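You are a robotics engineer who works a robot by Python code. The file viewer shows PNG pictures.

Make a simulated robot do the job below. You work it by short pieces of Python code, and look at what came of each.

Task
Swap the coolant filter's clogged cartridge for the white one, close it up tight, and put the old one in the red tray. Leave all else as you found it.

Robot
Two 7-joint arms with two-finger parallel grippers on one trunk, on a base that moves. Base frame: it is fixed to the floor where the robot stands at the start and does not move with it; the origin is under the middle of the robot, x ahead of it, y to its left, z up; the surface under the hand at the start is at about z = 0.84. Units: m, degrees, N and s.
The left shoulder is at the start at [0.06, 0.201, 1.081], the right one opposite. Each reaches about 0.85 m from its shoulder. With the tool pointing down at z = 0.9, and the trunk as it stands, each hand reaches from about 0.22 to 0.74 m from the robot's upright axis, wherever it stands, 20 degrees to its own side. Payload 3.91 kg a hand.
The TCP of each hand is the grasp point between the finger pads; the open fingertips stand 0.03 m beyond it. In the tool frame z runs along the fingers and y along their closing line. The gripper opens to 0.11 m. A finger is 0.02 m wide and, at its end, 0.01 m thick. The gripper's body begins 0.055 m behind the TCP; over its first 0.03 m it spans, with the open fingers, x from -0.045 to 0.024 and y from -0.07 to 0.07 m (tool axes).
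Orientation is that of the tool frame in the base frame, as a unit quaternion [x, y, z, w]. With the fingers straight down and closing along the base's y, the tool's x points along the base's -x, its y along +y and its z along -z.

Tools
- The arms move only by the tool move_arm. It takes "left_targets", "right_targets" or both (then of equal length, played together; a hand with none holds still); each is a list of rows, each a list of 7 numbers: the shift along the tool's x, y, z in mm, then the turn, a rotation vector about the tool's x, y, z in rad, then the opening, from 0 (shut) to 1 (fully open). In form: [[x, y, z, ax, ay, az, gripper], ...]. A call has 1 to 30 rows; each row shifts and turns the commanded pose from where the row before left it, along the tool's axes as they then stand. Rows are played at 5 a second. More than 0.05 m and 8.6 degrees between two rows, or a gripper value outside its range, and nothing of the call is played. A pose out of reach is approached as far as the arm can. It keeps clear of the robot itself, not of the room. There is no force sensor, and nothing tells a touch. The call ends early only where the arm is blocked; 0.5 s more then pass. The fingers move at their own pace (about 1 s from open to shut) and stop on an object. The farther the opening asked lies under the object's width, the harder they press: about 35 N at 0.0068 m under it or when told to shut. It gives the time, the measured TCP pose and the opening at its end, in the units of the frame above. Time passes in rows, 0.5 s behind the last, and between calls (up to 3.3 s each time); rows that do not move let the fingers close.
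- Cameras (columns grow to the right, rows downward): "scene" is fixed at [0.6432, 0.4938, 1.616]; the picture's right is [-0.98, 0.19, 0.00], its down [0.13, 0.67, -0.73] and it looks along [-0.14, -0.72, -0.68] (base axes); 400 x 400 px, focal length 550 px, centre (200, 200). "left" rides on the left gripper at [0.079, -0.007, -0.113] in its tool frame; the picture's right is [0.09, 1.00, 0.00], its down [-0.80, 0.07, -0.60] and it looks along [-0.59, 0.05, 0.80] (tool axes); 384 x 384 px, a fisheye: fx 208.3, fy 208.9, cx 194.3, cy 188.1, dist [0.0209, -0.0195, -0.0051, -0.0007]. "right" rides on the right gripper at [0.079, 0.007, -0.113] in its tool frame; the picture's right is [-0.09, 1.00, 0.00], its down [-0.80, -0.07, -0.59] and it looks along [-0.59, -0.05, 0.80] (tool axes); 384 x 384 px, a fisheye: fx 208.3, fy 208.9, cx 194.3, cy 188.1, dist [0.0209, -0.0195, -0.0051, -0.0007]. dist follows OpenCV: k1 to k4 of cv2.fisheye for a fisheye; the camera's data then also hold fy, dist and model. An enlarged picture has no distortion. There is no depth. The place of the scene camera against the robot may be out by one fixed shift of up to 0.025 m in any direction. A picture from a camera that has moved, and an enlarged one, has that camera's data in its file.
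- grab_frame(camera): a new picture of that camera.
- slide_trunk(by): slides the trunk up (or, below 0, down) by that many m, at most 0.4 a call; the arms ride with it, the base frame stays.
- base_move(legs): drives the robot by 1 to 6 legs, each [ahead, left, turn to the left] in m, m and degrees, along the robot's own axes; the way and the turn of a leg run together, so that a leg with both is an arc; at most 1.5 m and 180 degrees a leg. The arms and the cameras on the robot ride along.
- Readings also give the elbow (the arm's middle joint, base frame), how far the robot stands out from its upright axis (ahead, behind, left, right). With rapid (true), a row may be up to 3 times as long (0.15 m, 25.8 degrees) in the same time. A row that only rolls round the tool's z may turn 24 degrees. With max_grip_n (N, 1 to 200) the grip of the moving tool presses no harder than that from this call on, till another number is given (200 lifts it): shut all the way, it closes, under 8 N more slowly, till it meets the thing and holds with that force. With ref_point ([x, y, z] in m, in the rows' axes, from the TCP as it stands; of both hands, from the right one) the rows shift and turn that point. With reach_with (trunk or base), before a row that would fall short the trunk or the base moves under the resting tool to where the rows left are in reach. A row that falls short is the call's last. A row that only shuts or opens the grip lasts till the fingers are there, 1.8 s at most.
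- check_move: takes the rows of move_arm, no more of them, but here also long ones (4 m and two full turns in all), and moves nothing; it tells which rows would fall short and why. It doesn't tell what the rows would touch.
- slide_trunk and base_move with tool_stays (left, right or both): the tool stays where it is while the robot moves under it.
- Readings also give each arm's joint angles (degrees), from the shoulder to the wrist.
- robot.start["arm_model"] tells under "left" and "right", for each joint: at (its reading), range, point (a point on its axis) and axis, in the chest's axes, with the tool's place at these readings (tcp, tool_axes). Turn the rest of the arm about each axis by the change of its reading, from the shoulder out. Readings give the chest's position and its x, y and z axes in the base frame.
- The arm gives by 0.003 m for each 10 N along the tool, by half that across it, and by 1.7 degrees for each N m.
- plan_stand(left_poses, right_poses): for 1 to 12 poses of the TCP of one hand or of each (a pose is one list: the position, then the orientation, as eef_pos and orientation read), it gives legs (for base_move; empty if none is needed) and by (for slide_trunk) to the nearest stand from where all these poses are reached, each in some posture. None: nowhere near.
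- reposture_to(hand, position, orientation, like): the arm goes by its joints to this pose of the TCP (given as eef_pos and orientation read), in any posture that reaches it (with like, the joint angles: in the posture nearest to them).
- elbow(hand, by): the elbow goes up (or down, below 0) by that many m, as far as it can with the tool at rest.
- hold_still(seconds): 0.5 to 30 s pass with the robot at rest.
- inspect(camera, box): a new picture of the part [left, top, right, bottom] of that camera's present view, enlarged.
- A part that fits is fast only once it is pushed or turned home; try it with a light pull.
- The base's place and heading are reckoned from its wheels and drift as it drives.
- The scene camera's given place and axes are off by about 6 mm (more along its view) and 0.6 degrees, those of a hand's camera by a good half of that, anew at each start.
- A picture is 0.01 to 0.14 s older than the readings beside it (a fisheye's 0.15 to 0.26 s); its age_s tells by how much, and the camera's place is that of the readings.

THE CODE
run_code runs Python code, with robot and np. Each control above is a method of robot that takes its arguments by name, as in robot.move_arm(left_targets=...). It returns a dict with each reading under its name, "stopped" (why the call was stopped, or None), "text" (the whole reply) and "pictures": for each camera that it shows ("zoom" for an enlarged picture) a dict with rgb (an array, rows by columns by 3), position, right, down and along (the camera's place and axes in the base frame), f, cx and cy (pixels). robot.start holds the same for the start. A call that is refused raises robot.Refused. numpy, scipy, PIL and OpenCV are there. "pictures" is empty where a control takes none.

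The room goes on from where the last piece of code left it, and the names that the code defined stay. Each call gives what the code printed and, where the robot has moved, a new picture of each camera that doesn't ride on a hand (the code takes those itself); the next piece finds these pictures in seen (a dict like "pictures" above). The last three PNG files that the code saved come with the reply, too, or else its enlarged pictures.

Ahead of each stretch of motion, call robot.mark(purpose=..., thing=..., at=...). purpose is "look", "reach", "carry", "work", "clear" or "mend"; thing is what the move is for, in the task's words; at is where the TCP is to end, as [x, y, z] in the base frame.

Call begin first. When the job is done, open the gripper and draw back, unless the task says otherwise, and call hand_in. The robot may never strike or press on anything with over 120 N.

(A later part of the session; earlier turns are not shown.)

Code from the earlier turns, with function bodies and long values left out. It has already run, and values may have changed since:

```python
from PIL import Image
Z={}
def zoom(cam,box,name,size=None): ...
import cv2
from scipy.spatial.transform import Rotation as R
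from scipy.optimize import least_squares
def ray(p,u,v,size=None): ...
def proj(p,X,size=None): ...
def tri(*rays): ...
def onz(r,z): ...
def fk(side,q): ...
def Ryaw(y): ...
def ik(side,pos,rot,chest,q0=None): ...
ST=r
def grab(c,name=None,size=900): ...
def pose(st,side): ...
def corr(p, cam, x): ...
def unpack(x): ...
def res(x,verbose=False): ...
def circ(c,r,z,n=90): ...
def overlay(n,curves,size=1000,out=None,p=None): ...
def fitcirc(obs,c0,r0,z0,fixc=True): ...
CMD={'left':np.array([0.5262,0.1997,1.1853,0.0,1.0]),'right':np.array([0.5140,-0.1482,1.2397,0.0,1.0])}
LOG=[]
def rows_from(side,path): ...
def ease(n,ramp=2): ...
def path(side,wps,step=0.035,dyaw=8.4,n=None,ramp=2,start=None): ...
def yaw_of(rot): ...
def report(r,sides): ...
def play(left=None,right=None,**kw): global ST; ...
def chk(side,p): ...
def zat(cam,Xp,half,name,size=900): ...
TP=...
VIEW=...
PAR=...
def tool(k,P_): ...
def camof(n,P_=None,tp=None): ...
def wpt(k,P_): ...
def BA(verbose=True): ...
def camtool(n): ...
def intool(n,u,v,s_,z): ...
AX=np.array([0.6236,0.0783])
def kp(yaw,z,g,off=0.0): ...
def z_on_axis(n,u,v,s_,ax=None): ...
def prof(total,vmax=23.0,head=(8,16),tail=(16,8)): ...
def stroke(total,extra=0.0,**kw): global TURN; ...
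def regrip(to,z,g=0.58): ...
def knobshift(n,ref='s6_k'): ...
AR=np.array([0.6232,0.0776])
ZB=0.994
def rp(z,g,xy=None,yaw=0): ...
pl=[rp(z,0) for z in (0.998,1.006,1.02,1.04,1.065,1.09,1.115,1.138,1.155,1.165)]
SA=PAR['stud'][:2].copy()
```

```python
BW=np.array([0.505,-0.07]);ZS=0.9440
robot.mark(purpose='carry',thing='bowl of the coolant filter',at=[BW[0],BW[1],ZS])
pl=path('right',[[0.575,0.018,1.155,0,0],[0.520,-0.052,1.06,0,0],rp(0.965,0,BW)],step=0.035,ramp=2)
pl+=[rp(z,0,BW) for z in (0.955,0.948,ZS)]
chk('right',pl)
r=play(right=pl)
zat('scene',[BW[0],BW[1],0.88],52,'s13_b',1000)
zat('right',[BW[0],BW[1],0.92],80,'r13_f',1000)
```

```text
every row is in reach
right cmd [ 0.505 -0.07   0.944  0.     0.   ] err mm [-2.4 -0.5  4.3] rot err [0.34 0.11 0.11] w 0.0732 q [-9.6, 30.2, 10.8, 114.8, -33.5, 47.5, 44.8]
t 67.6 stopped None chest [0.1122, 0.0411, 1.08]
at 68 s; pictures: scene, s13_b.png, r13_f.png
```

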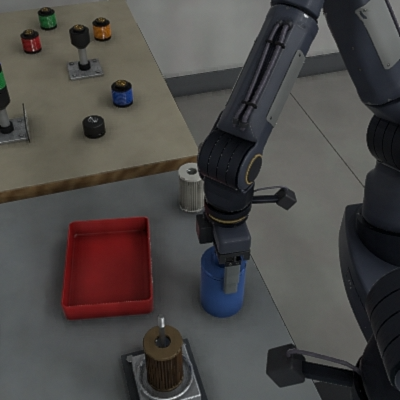

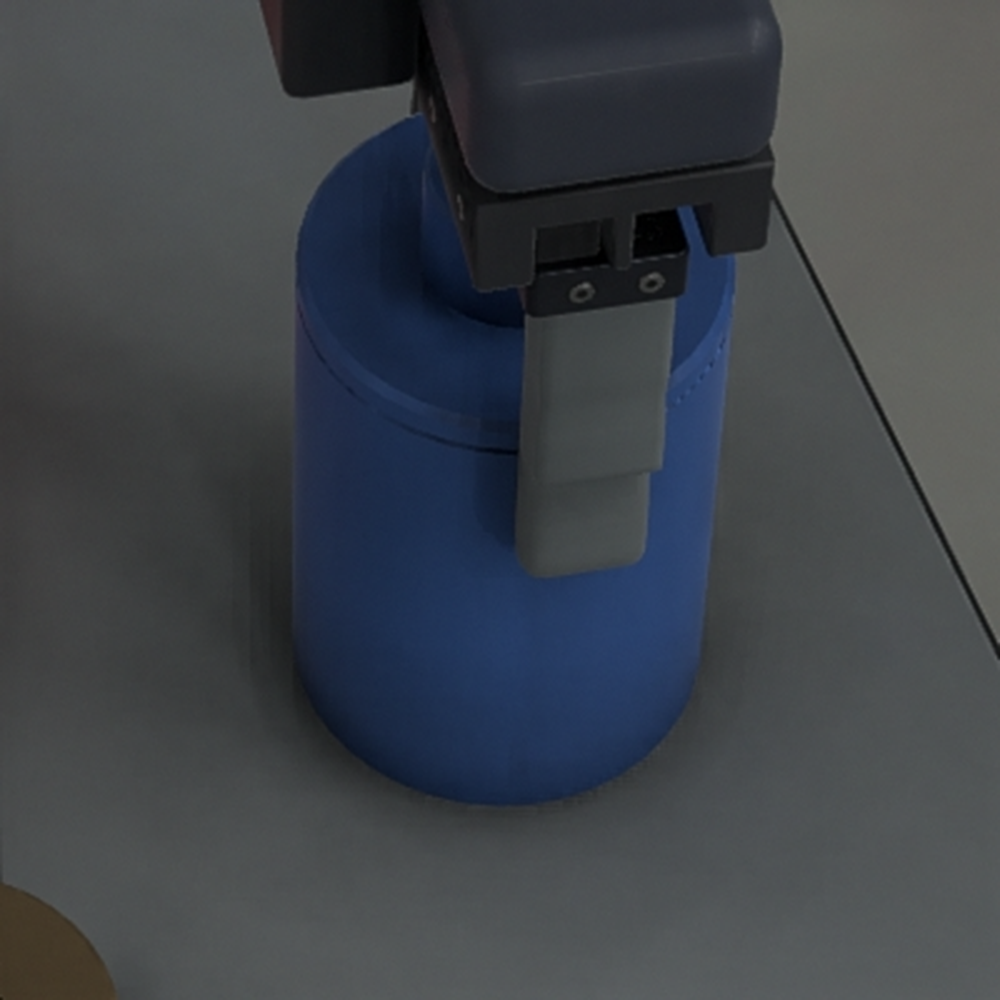

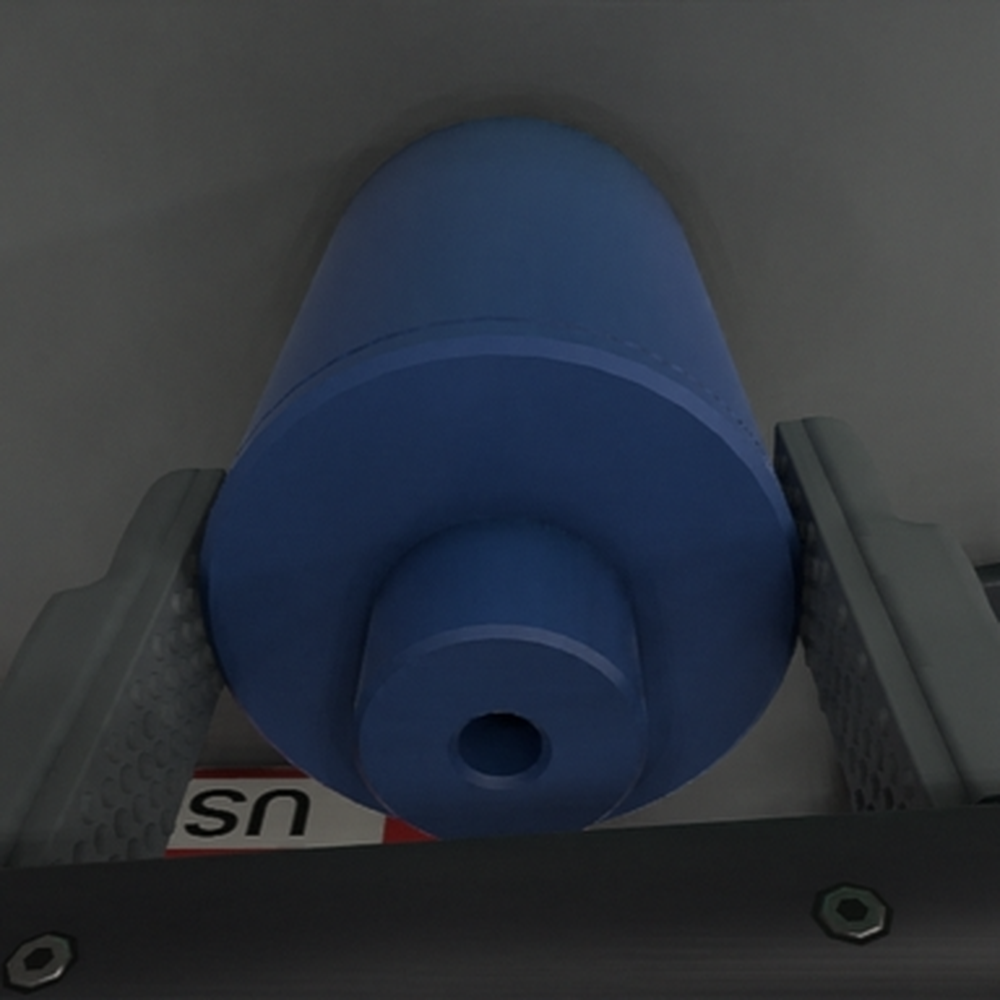

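```python
for c in ([0.505,-0.07],[0.505,-0.072]):
  print(fitcirc([('s13_b',1000,[(297,670),(700,665),(500,805),(360,757),(640,755)])],np.array(c),0.036,0.84))
  print(fitcirc([('s13_b',1000,[(296,275),(735,275),(345,160),(400,124)])],np.array(c),0.036,0.94))
print(Z['r13_f']['position'],fk('right',ST['right_joint angles'])[0],ST['chest axes'])
print(intool('r11_f',482,620,1000,-0.0205),intool('r12_f',466,636,1000,-0.0205),intool('r13_f',500,749,1000,-0.0205))
o,d=ray(camof('s13_b'),588,569,1000);y=-0.0705+0.0456;print(o+d*(y-o[1])/d[1])
```

```text
(array([0.0369, 0.842 ]), array([-0. ,  0.2,  0.4, -0.1, -0.5]))
(array([0.0367, 0.9428]), array([ 0. ,  0. , -0.1,  0. ]))
(array([0.0371, 0.8397]), array([-0.6,  0.6,  0.5, -0.4, -0.1]))
(array([0.0367, 0.9402]), array([-0.5,  0.6, -0.2,  0.1]))
[ 0.4227 -0.0615  1.0623] [ 0.3898 -0.1104 -0.1298] [[1.0, 0.0011, -0.0012], [-0.0011, 1.0, -0.0004], [0.0012, 0.0004, 1.0]]
[-0.001   0.0005 -0.0205] [-0.0011  0.0004 -0.0205] [-0.0013  0.0003 -0.0205]
[ 0.5021 -0.0249  0.9175]
at 68 s; pictures: none, as the robot has not moved
```

```python
ZS=0.9400
robot.mark(purpose='carry',thing='bowl of the coolant filter',at=[BW[0],BW[1],ZS])
r=play(right=[rp(0.942,0,BW),rp(ZS,0,BW)])
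zat('scene',[BW[0],BW[1],0.88],52,'s14_b',1000)
def tshift(a,b,box,m=60):
    g=lambda n:cv2.cvtColor(np.array(Image.fromarray(Z[n]['rgb']).resize((1000,1000),Image.LANCZOS)),cv2.COLOR_RGB2GRAY)
    A,B=g(a),g(b);l,t,r_,bt=box
    l0,t0=max(0,l-m),max(0,t-m)
    M=cv2.matchTemplate(B[t0:bt+m,l0:r_+m],A[t:bt,l:r_],cv2.TM_CCOEFF_NORMED);_,v,_,loc=cv2.minMaxLoc(M)
    return loc[0]+l0-l,loc[1]+t0-t,round(v,2)
print(tshift('s13_b','s14_b',(520,220,700,330)),tshift('s13_b','s14_b',(280,150,420,420)))
print(Z['s13_b']['f']*2.5/0.95*0.6/1000,'px per mm')
```

```text
right cmd [ 0.505 -0.07   0.94   0.     0.   ] err mm [-2.4 -0.5  8.2] rot err [0.23 0.   0.11] w 0.0732 q [-9.6, 30.4, 10.8, 114.7, -33.6, 47.5, 44.8]
t 68.2 stopped None chest [0.1102, 0.041, 1.0806]
(0, 1, 0.98) (-1, 0, 1.0)
3.336947368421053 px per mm
at 68 s; pictures: scene, s14_b.png
```

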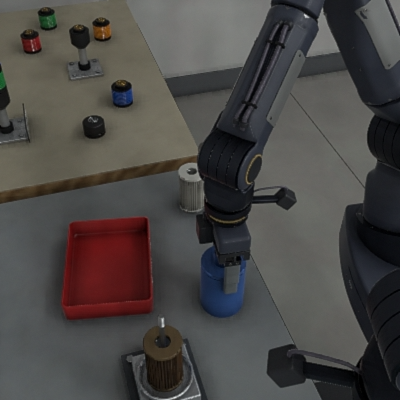

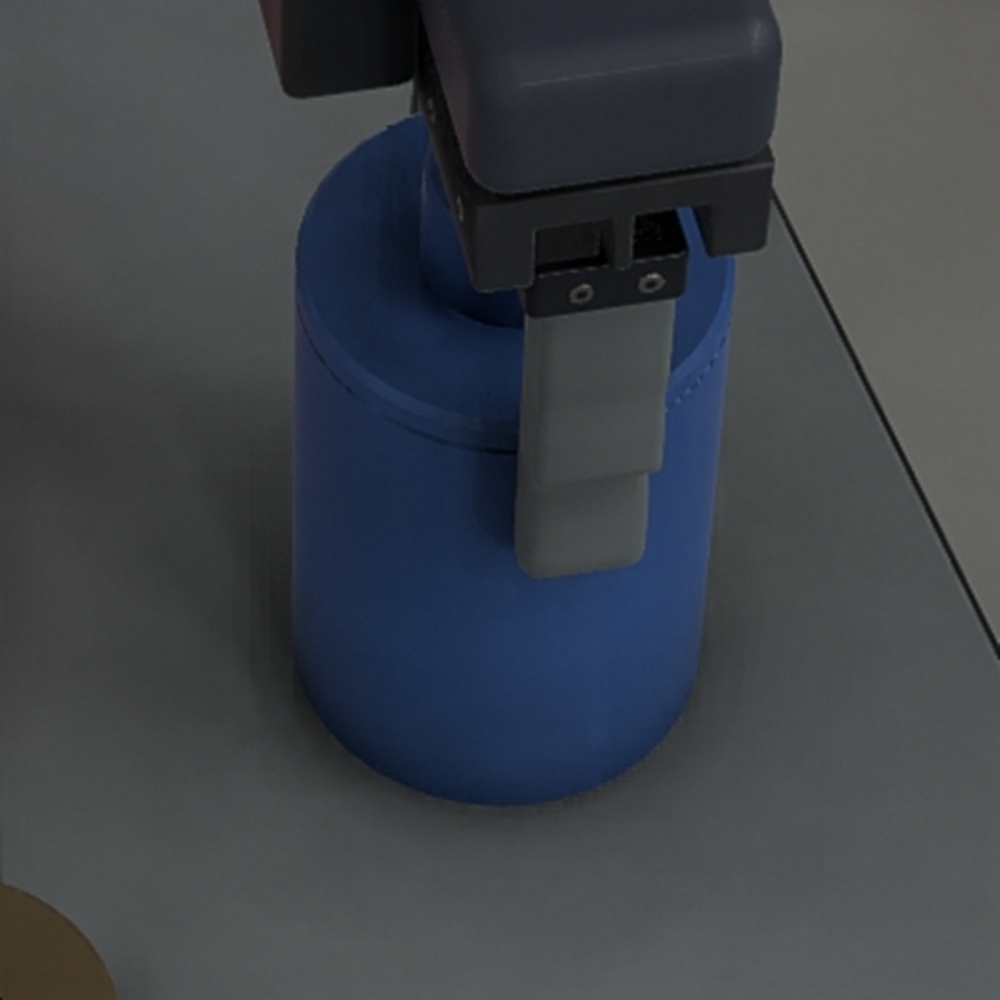

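```python
robot.mark(purpose='clear',thing='bowl of the coolant filter',at=[BW[0],BW[1],1.01])
ZS=0.947
pl=[rp(ZS,0,BW),rp(ZS,0.88,BW),rp(0.96,0.88,BW),rp(0.985,0.88,BW),rp(1.012,0.88,BW)]
play(right=pl)
robot.mark(purpose='reach',thing='clogged cartridge',at=[AR[0],AR[1],0.984])
pl=path('right',[[0.54,-0.025,1.07,0,0.85],[0.595,0.05,1.085,0,0.8],rp(1.055,0.78)],step=0.035,ramp=1)
print(np.array(pl))
play(right=pl)
TP['R3']=('right',list(CMD['right'][:4]),1)
zat('right',[AX[0],AX[1],0.96],65,'r15_f',1000);VIEW['r15_f']='R3'
zat('scene',[AX[0],AX[1],0.98],52,'s15_f',1000)
zat('scene',[BW[0],BW[1],0.88],52,'s15_b',1000)
```

```text
right cmd [ 0.505 -0.07   1.012  0.     0.88 ] err mm [-3.   0.1  1.6] rot err [0.23 0.11 0.11] w 0.0971 q [-10.5, 22.7, 13.8, 110.7, -27.7, 58.7, 40.5]
t 70.6 stopped None chest [0.1106, 0.0409, 1.0797]
[[ 0.5121 -0.0612  1.0297  0.      0.8741]
 [ 0.5281 -0.0406  1.0589  0.      0.8604]
 [ 0.5464 -0.0162  1.0732  0.      0.8442]
 [ 0.5683  0.0151  1.0811  0.      0.8236]
 [ 0.5911  0.0455  1.0849  0.      0.8031]
 [ 0.6126  0.0681  1.0709  0.      0.787 ]
 [ 0.6232  0.0776  1.055   0.      0.78  ]]
right cmd [0.6232 0.0776 1.055  0.     0.78  ] err mm [-1.4 -0.3  1.8] rot err [0.   0.23 0.11] w 0.0864 q [-23.6, 49.2, 16.0, 67.6, -28.7, 78.7, 44.9]
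t 72.9 stopped None chest [0.1116, 0.0408, 1.0813]
at 73 s; pictures: scene, r15_f.png, s15_f.png, s15_b.png
```

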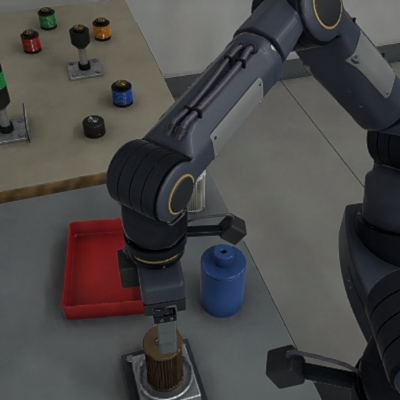

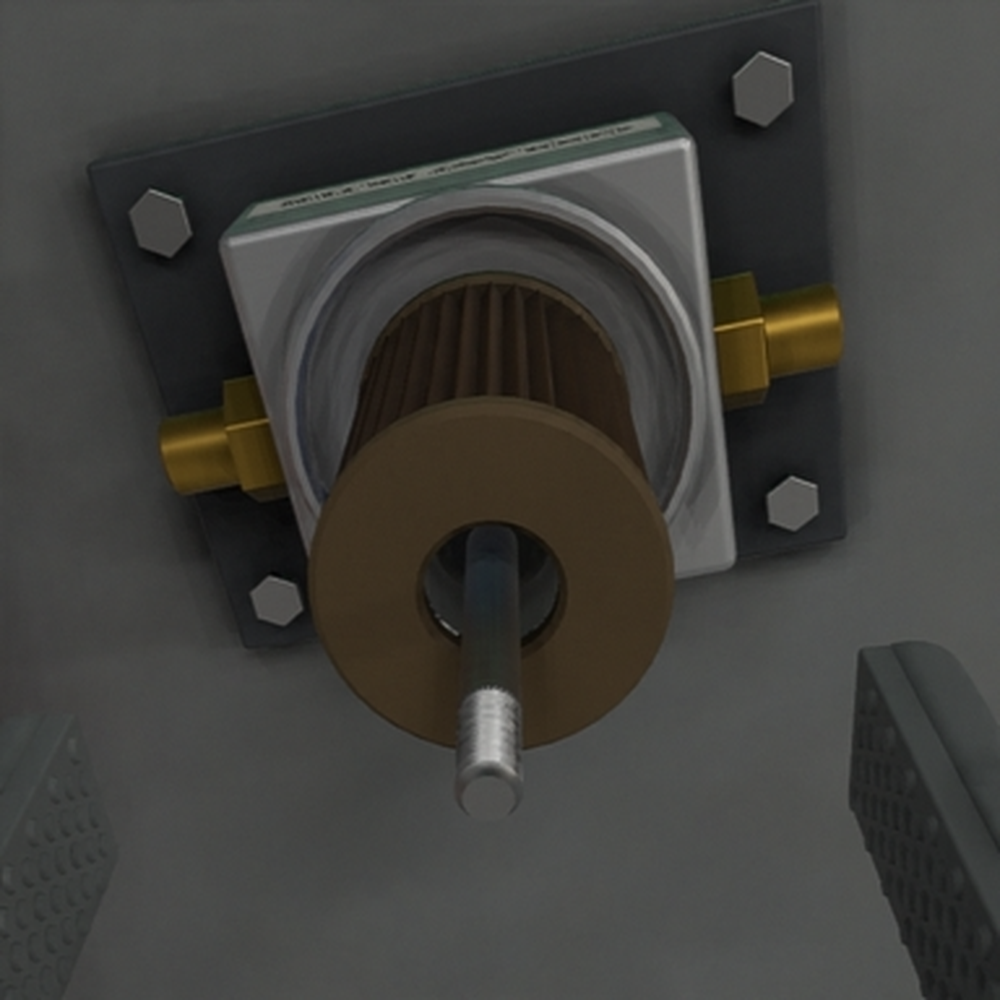

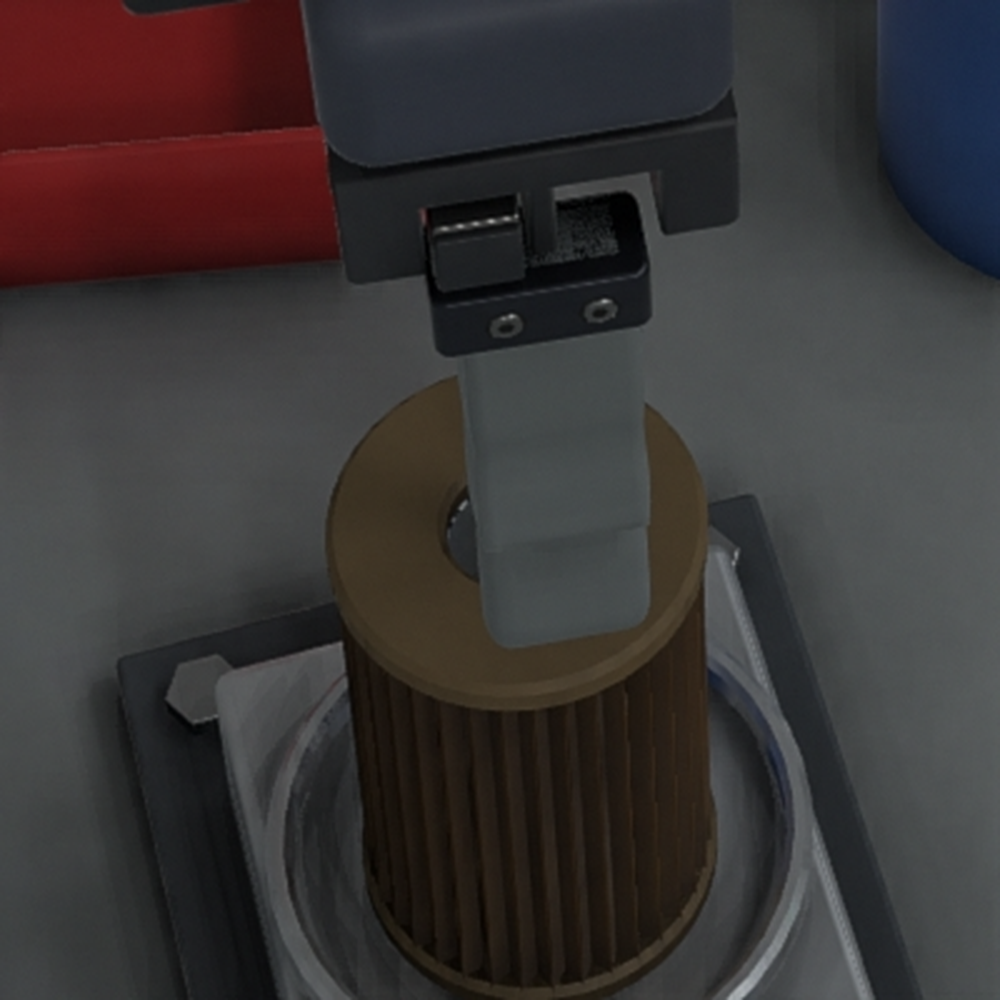

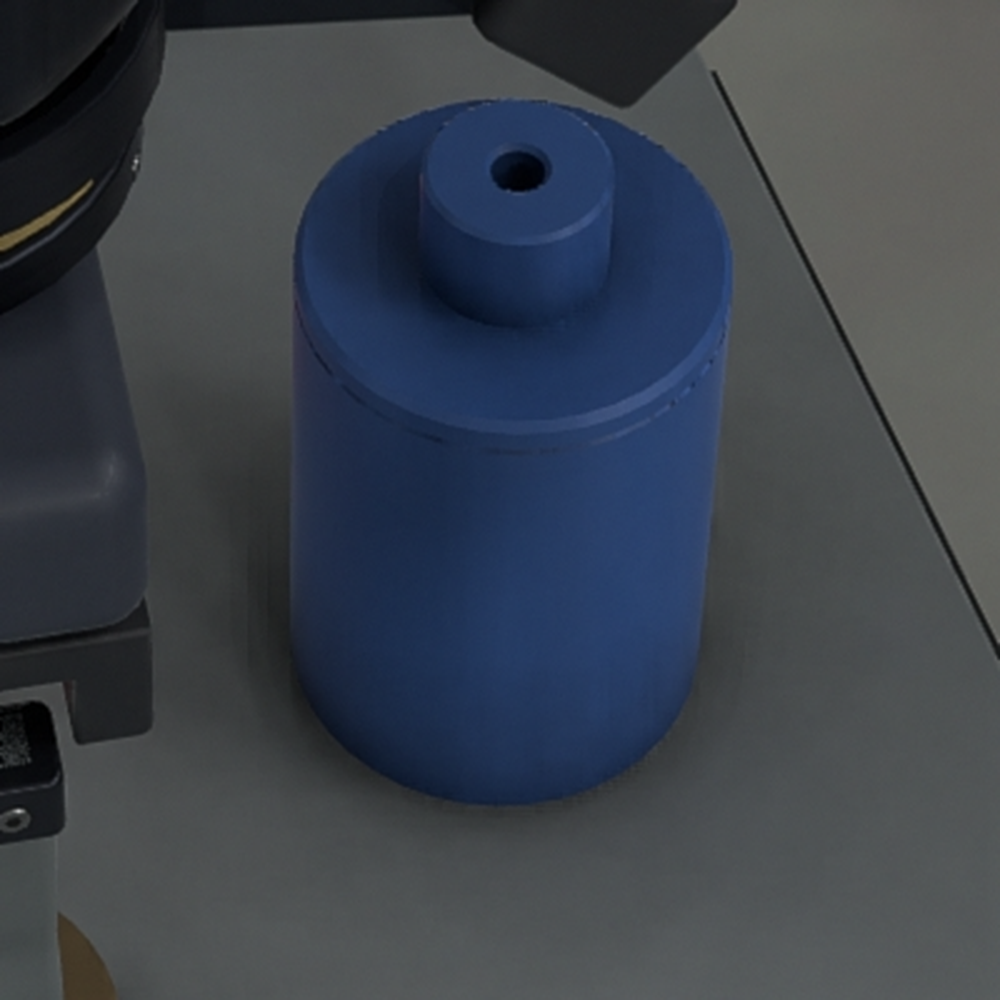

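```python
def solve_tool(obs,c):
    def f(v):
        tp=(np.array(c[:3])+v[:3],R.from_rotvec(v[3:])*Ryaw(c[3]));out=[]
        for n,k,u,w,s_ in obs:
            o,d=ray(camof(n,tp=tp),u,w,s_);out+=list(np.cross((wpt(k,PAR) if isinstance(k,str) else k)-o,d)/0.0002)
        return np.r_[out,v[3:]/0.002,v[:3]/0.005]
    s=least_squares(f,np.zeros(6),x_scale=0.001);print('true-cmd mm',(s.x[:3]*1000).round(1),'rot',np.degrees(s.x[3:]).round(2),'rms',np.sqrt(np.mean(s.fun**2)).round(2))
    return np.array(c[:3])+s.x[:3],R.from_rotvec(s.x[3:])*Ryaw(c[3])
t,rot=solve_tool([('r15_f','stud',488,798,1000),('r15_f','b1',763,90,1000),('r15_f','b2',161,223,1000),('r15_f','b3',276,601,1000),('r15_f','b4',793,503,1000)],CMD['right'])
print(t,rot.inv().apply(PAR['stud']-t))
print('old top centre',onz(ray(camof('r15_f',tp=(t,rot)),492,584,1000),0.975), tri(ray(camof('r15_f',tp=(t,rot)),492,582,1000),ray(camof('s12_f'),507,511,1000)))
```

```text
true-cmd mm [-0.1 -1.8 -1.3] rot [0.02 0.12 0.06] rms 0.45
[0.6231 0.0758 1.0537] [-0.0007  0.0021  0.0211]
old top centre [0.6219 0.0782 0.975 ] (array([0.623 , 0.0777, 0.9733]), [0.0007, 0.0007])
at 73 s; pictures: none, as the robot has not moved
```

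```python
AR2=np.array([0.6236,0.0794]);ZC=0.9855
robot.mark(purpose='reach',thing='clogged cartridge',at=[AR2[0],AR2[1],ZC])
pl=[rp(1.04,0.75,AR2),rp(1.018,0.72,AR2),rp(0.999,0.7,AR2),rp(0.989,0.68,AR2),rp(ZC,0.68,AR2),rp(ZC,0,AR2)]
play(right=pl,max_grip_n=25)
zat('right',[AX[0],AX[1],0.96],75,'r16_f',1000)
zat('scene',[AX[0],AX[1],0.95],52,'s16_f',1000)
```

```text
right cmd [0.6236 0.0794 0.9855 0.     0.    ] err mm [-0.6 -0.2  1.8] rot err [-0.11  0.11  0.  ] w 0.0526 q [-21.4, 53.6, 15.6, 72.8, -31.5, 69.6, 47.2]
t 76.1 stopped None chest [0.1116, 0.0408, 1.081]
at 76 s; pictures: scene, r16_f.png, s16_f.png
```

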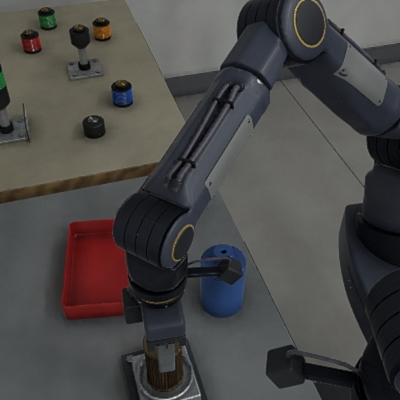

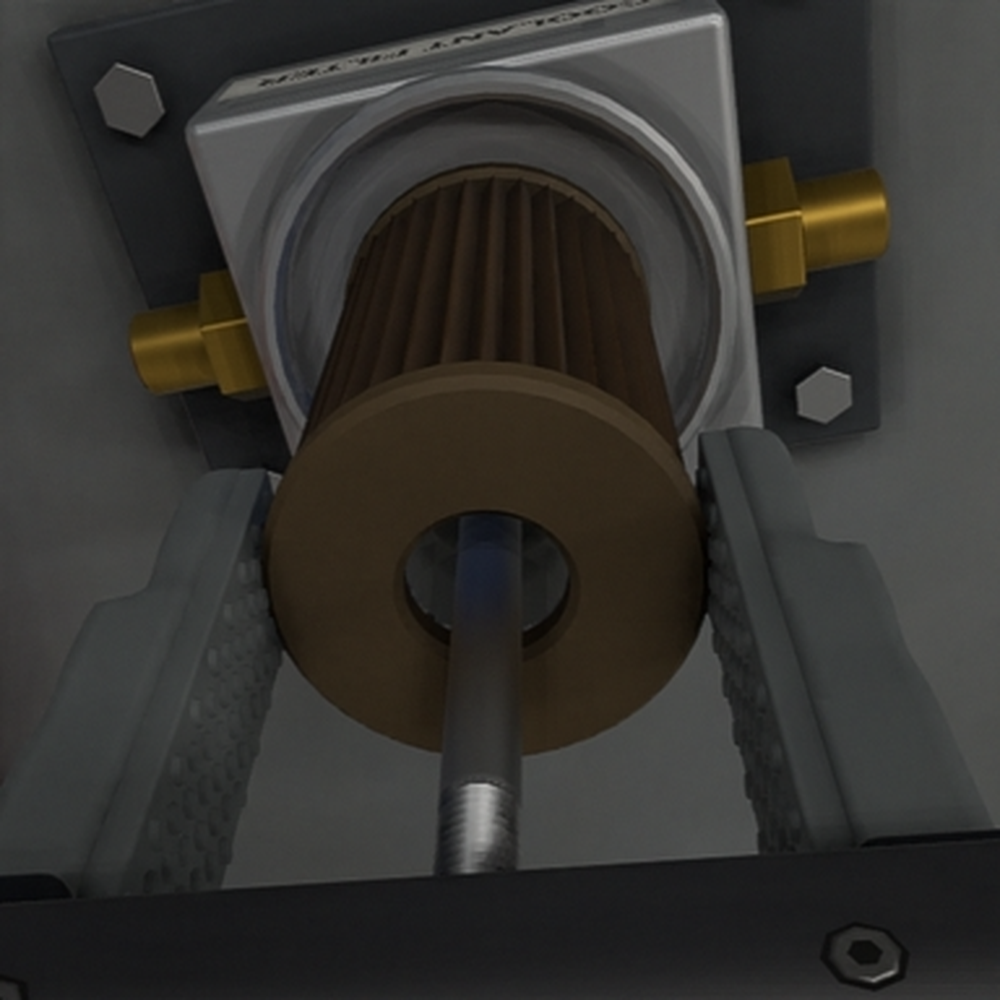

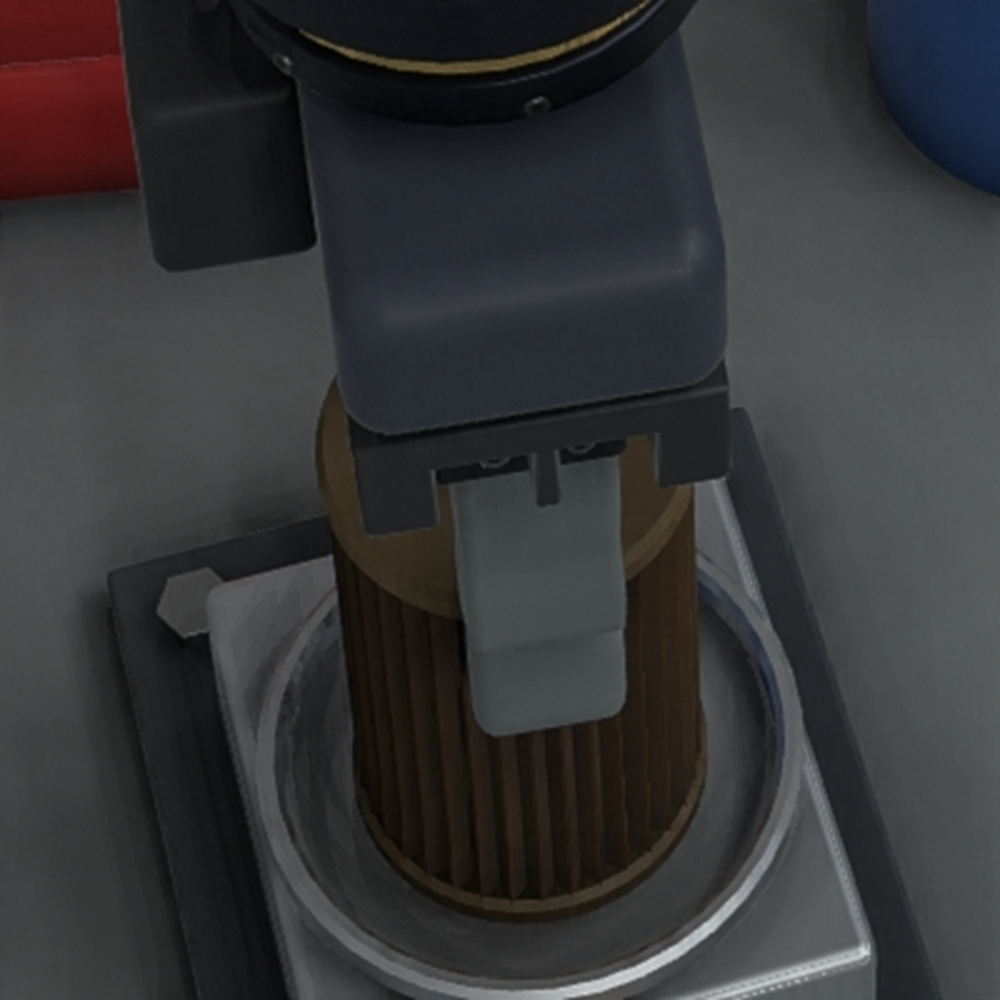

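```python
t,rot=solve_tool([('r16_f','b2',129,101,1000),('r16_f','b4',824,395,1000)],CMD['right'])
print(intool('r16_f',487,581,1000,0.011))
robot.mark(purpose='carry',thing='clogged cartridge',at=[AR2[0],AR2[1],1.15])
pl=[rp(z,0,AR2) for z in (0.989,0.995,1.004,1.018,1.04,1.067,1.095,1.12,1.139,1.15)]
r=play(right=pl)
zat('right',[AX[0],AX[1],1.08],75,'r17_f',1000)
zat('scene',[AX[0],AX[1],0.95],52,'s17_f',1000)
zat('scene',[AX[0],AX[1],1.08],52,'s17_c',1000)
```

```text
true-cmd mm [ 0.7 -2.   0.1] rot [-0.01  0.    0.02] rms 0.15
[0.0021 0.0004 0.011 ]
right cmd [0.6236 0.0794 1.15   0.     0.    ] err mm [-0.7  0.1 -1. ] rot err [-0.11  0.34  0.11] w 0.0526 q [-27.7, 47.5, 16.7, 53.7, -27.3, 93.9, 42.2]
t 78.6 stopped None chest [0.1116, 0.0408, 1.081]
at 79 s; pictures: scene, r17_f.png, s17_f.png, s17_c.png
```

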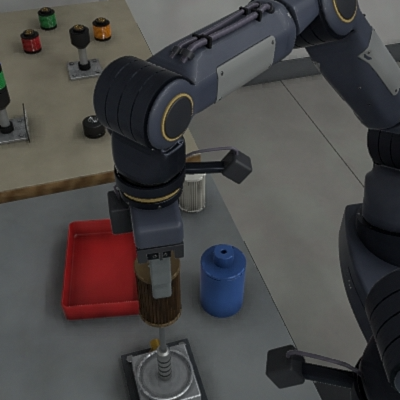

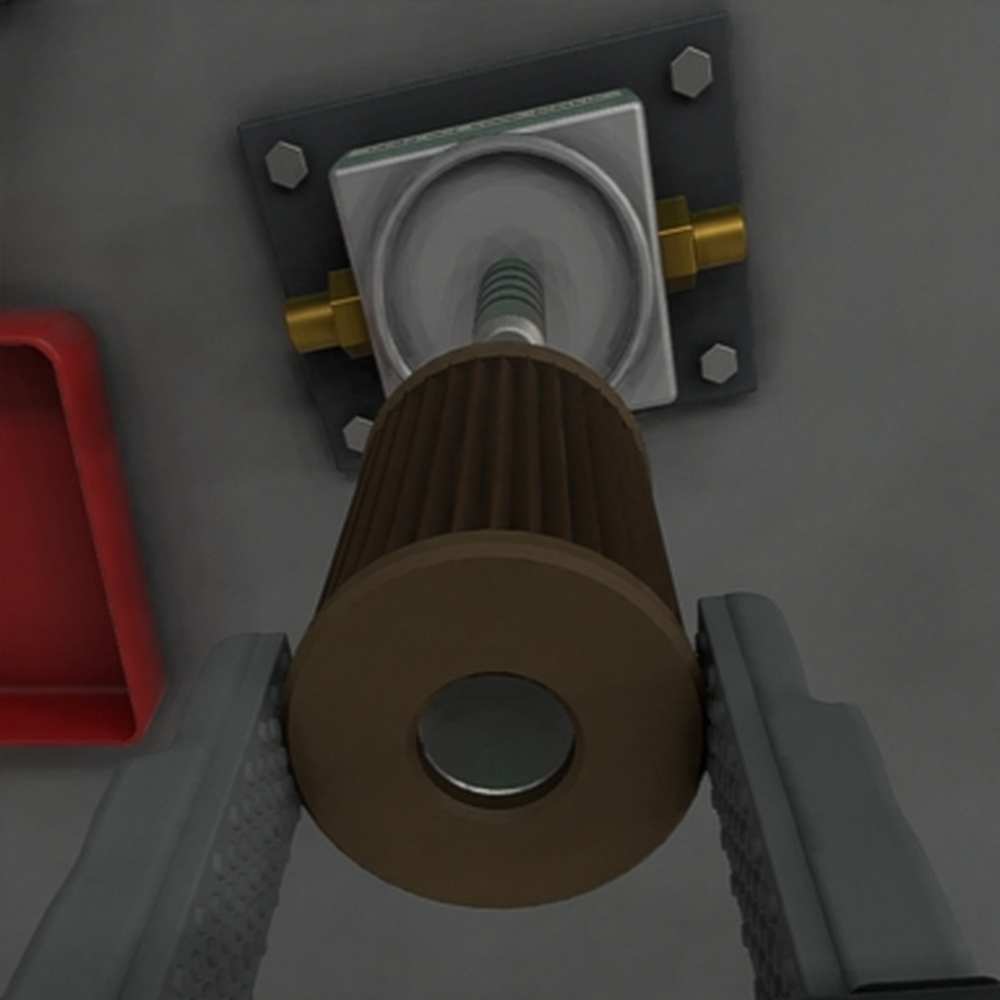

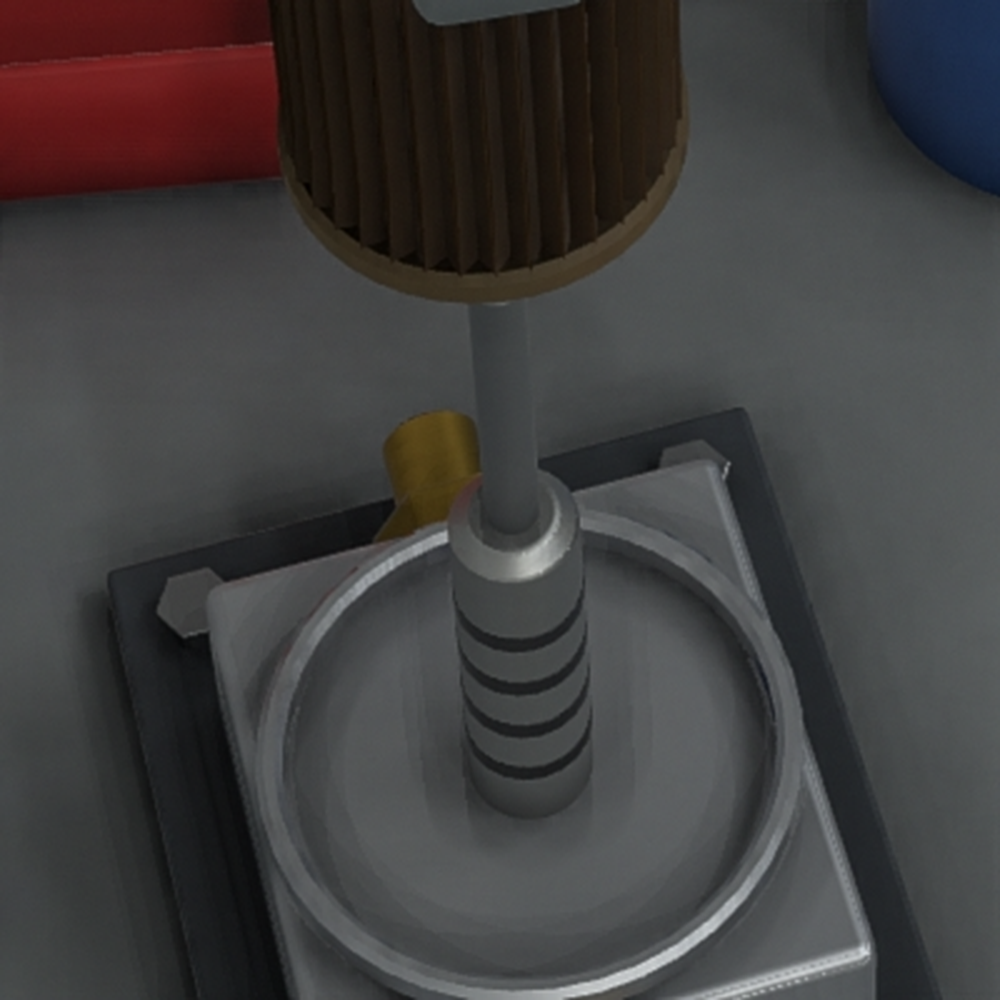

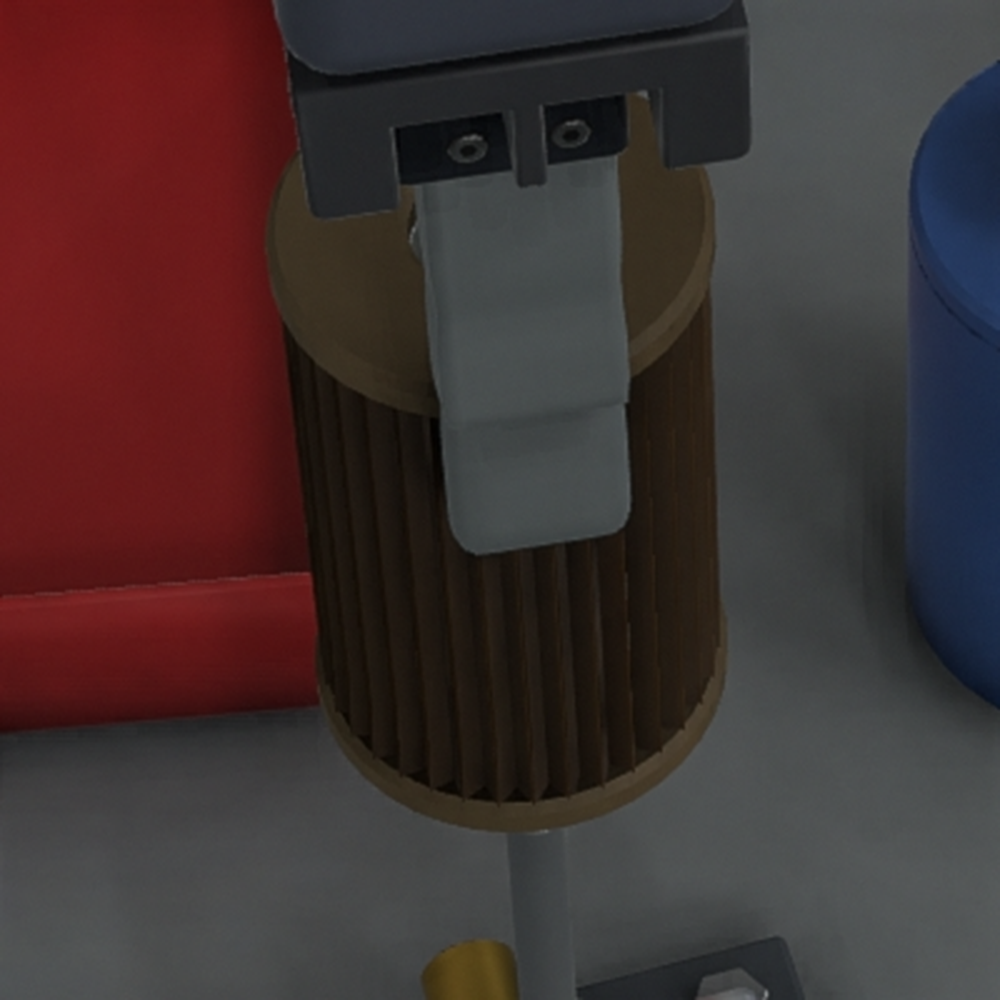

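```python
t,rot=solve_tool([('r17_f','b1',691,73,1000),('r17_f','b2',287,165,1000),('r17_f','b4',719,364,1000)],CMD['right'])
print('bottom',fitcirc([('s17_c',1000,[(319,690),(726,650),(520,833),(400,800),(650,782)])],SA,0.027,1.05))
print('pipe top',fitcirc([('s17_f',1000,[(449,530),(580,525),(515,583)])],SA,0.009,0.94))
print('pipe bot',fitcirc([('s17_f',1000,[(468,765),(591,762),(530,817)])],SA,0.009,0.887))
TR=np.array([0.682,-0.17]);ZT=0.9425
robot.mark(purpose='carry',thing='clogged cartridge into the red tray',at=[TR[0],TR[1],ZT])
pl=path('right',[[0.642,0.01,1.143,0,0],[0.672,-0.125,1.06,0,0],rp(0.968,0,TR)],step=0.037,ramp=2)
pl+=[rp(z,0,TR) for z in (0.956,0.947,ZT)]
print(np.array(pl)[:,:3])
chk('right',pl)
```

```text
true-cmd mm [ 0.7 -1.5 -3.6] rot [-0.03  0.02  0.05] rms 0.47
bottom (array([0.0265, 1.0467]), array([ 0.1, -0. ,  0.5, -0.1, -0.6]))
pipe top (array([0.0093, 0.9516]), array([-0.1,  0.1, -0. ]))
pipe bot (array([0.0093, 0.8864]), array([ 0.2, -0.2,  0. ]))
[[ 0.6274  0.0654  1.1496]
 [ 0.6348  0.0381  1.1472]
 [ 0.6446 -0.0009  1.1407]
 [ 0.6536 -0.0401  1.1258]
 [ 0.6618 -0.0778  1.1028]
 [ 0.6688 -0.1104  1.0756]
 [ 0.6743 -0.1352  1.0464]
 [ 0.6787 -0.1552  1.0101]
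 [ 0.681  -0.1657  0.9824]
 [ 0.682  -0.17    0.968 ]
 [ 0.682  -0.17    0.956 ]
 [ 0.682  -0.17    0.947 ]
 [ 0.682  -0.17    0.9425]]
every row is in reach
at 79 s; pictures: scene
```

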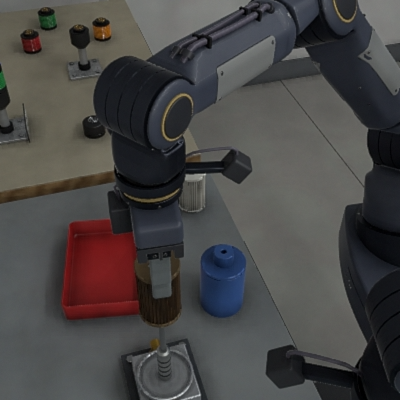

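```python
ZT=0.944;pl[-1]=rp(ZT,0,TR);pl[-2]=rp(0.948,0,TR)
r=play(right=pl)
zat('scene',[TR[0],TR[1],0.88],60,'s18_t',1000)
zat('right',[TR[0],TR[1],0.88],90,'r18_t',1000)
```

```text
right cmd [ 0.682 -0.17   0.944  0.     0.   ] err mm [-0.6  2.2  2.3] rot err [0.   0.34 0.11] w 0.0526 q [4.5, 46.8, 10.8, 75.3, -31.5, 63.7, 18.7]
t 81.5 stopped None chest [0.1112, 0.0404, 1.0816]
at 82 s; pictures: scene, s18_t.png, r18_t.png
```

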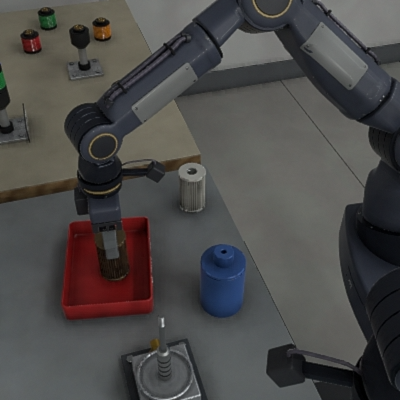

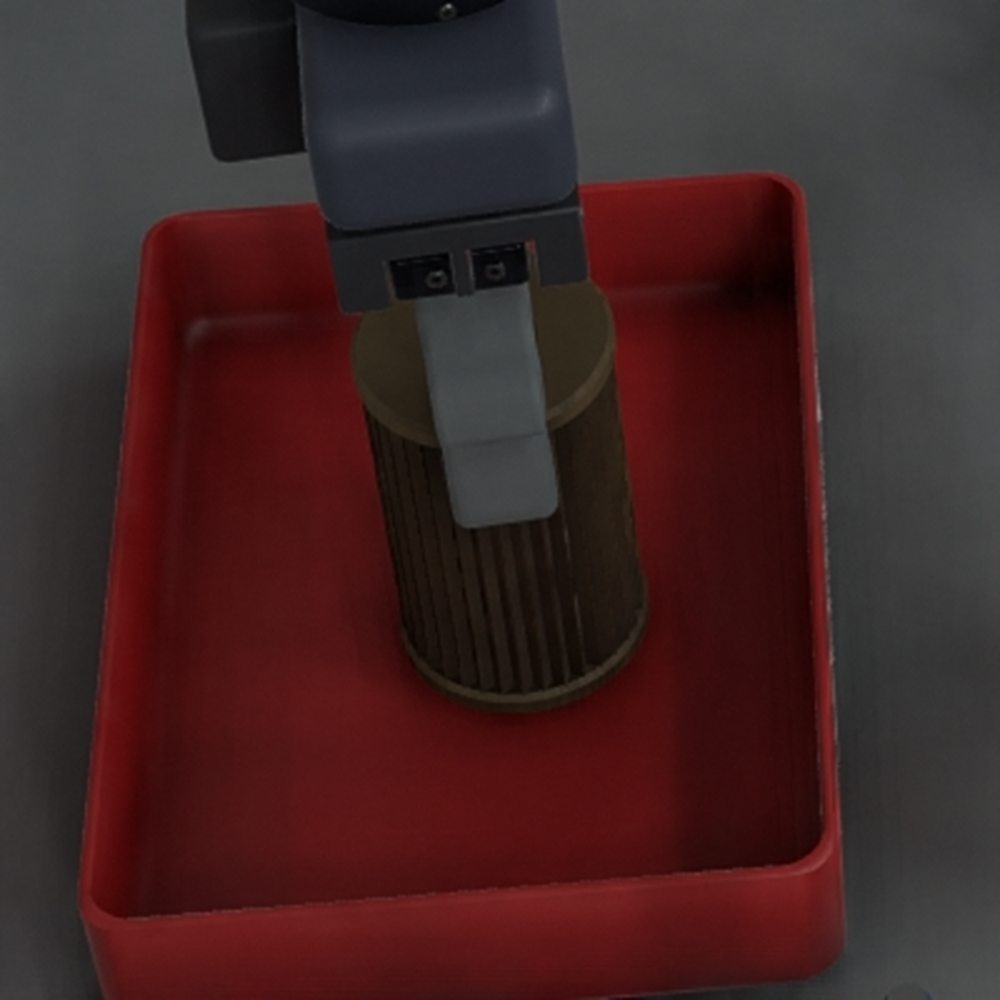

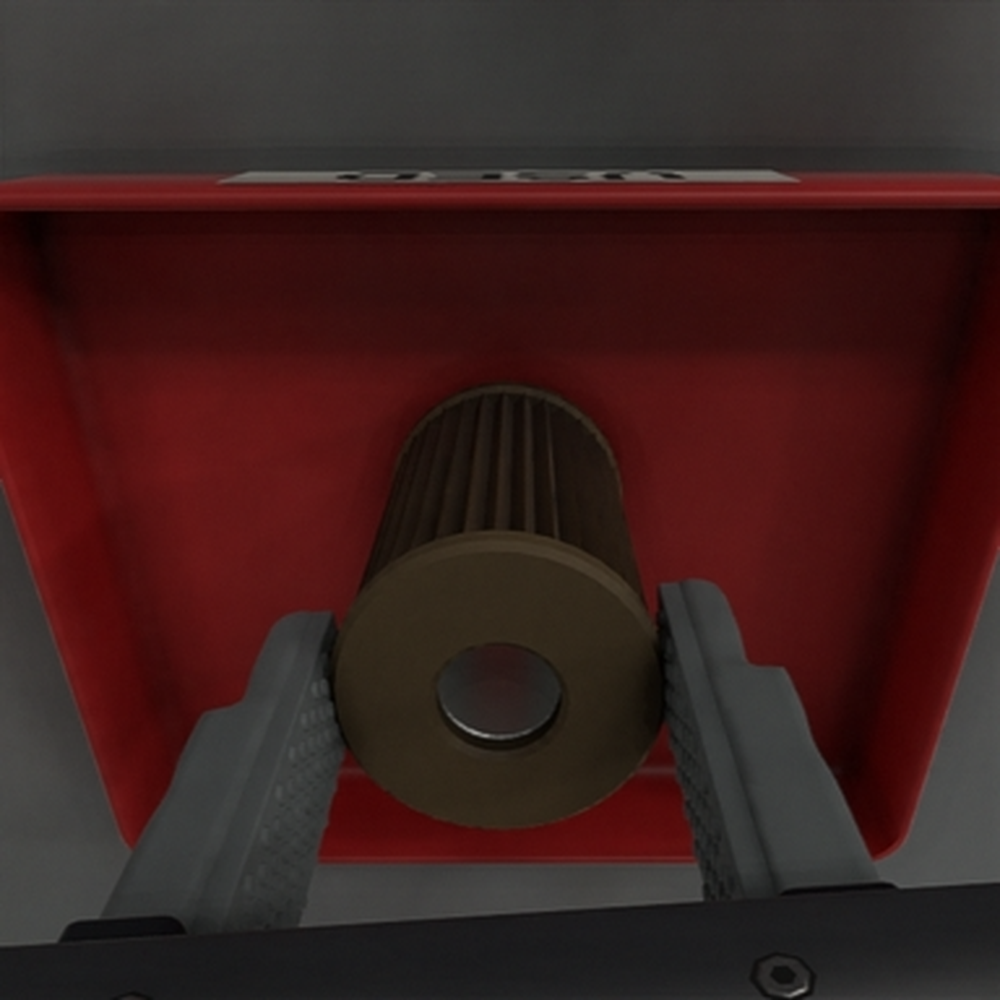

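```python
robot.mark(purpose='clear',thing='clogged cartridge',at=[TR[0],TR[1],0.985])
play(right=[rp(ZT,0.72,TR),rp(0.955,0.72,TR),rp(0.975,0.72,TR),rp(0.99,0.72,TR)])
NC=np.array([0.5105,-0.3205])
robot.mark(purpose='reach',thing='white cartridge',at=[NC[0],NC[1],0.94])
pl=path('right',[[0.60,-0.245,1.015,0,0.74],rp(0.99,0.76,NC)],step=0.04,ramp=1)
play(right=pl)
zat('scene',[NC[0],NC[1],0.92],40,'s19_c',1000)
zat('right',[NC[0],NC[1],0.92],60,'r19_c',1000)
zat('scene',[TR[0],TR[1],0.88],60,'s19_t',1000)
```

```text
right cmd [ 0.682 -0.17   0.99   0.     0.72 ] err mm [-2.4  0.5  1.4] rot err [-0.11  0.34  0.  ] w 0.0787 q [4.1, 43.3, 13.2, 73.0, -31.1, 69.9, 18.1]
t 83.5 stopped None chest [0.1121, 0.0402, 1.0803]
right cmd [ 0.5105 -0.3205  0.99    0.      0.76  ] err mm [ 2.1  1.3 -1.3] rot err [-0.23  0.    0.11] w 0.0827 q [25.5, 16.0, 9.2, 106.0, -26.9, 55.2, -1.8]
t 86.2 stopped None chest [0.1107, 0.0395, 1.0813]
at 86 s; pictures: scene, s19_c.png, r19_c.png, s19_t.png
```

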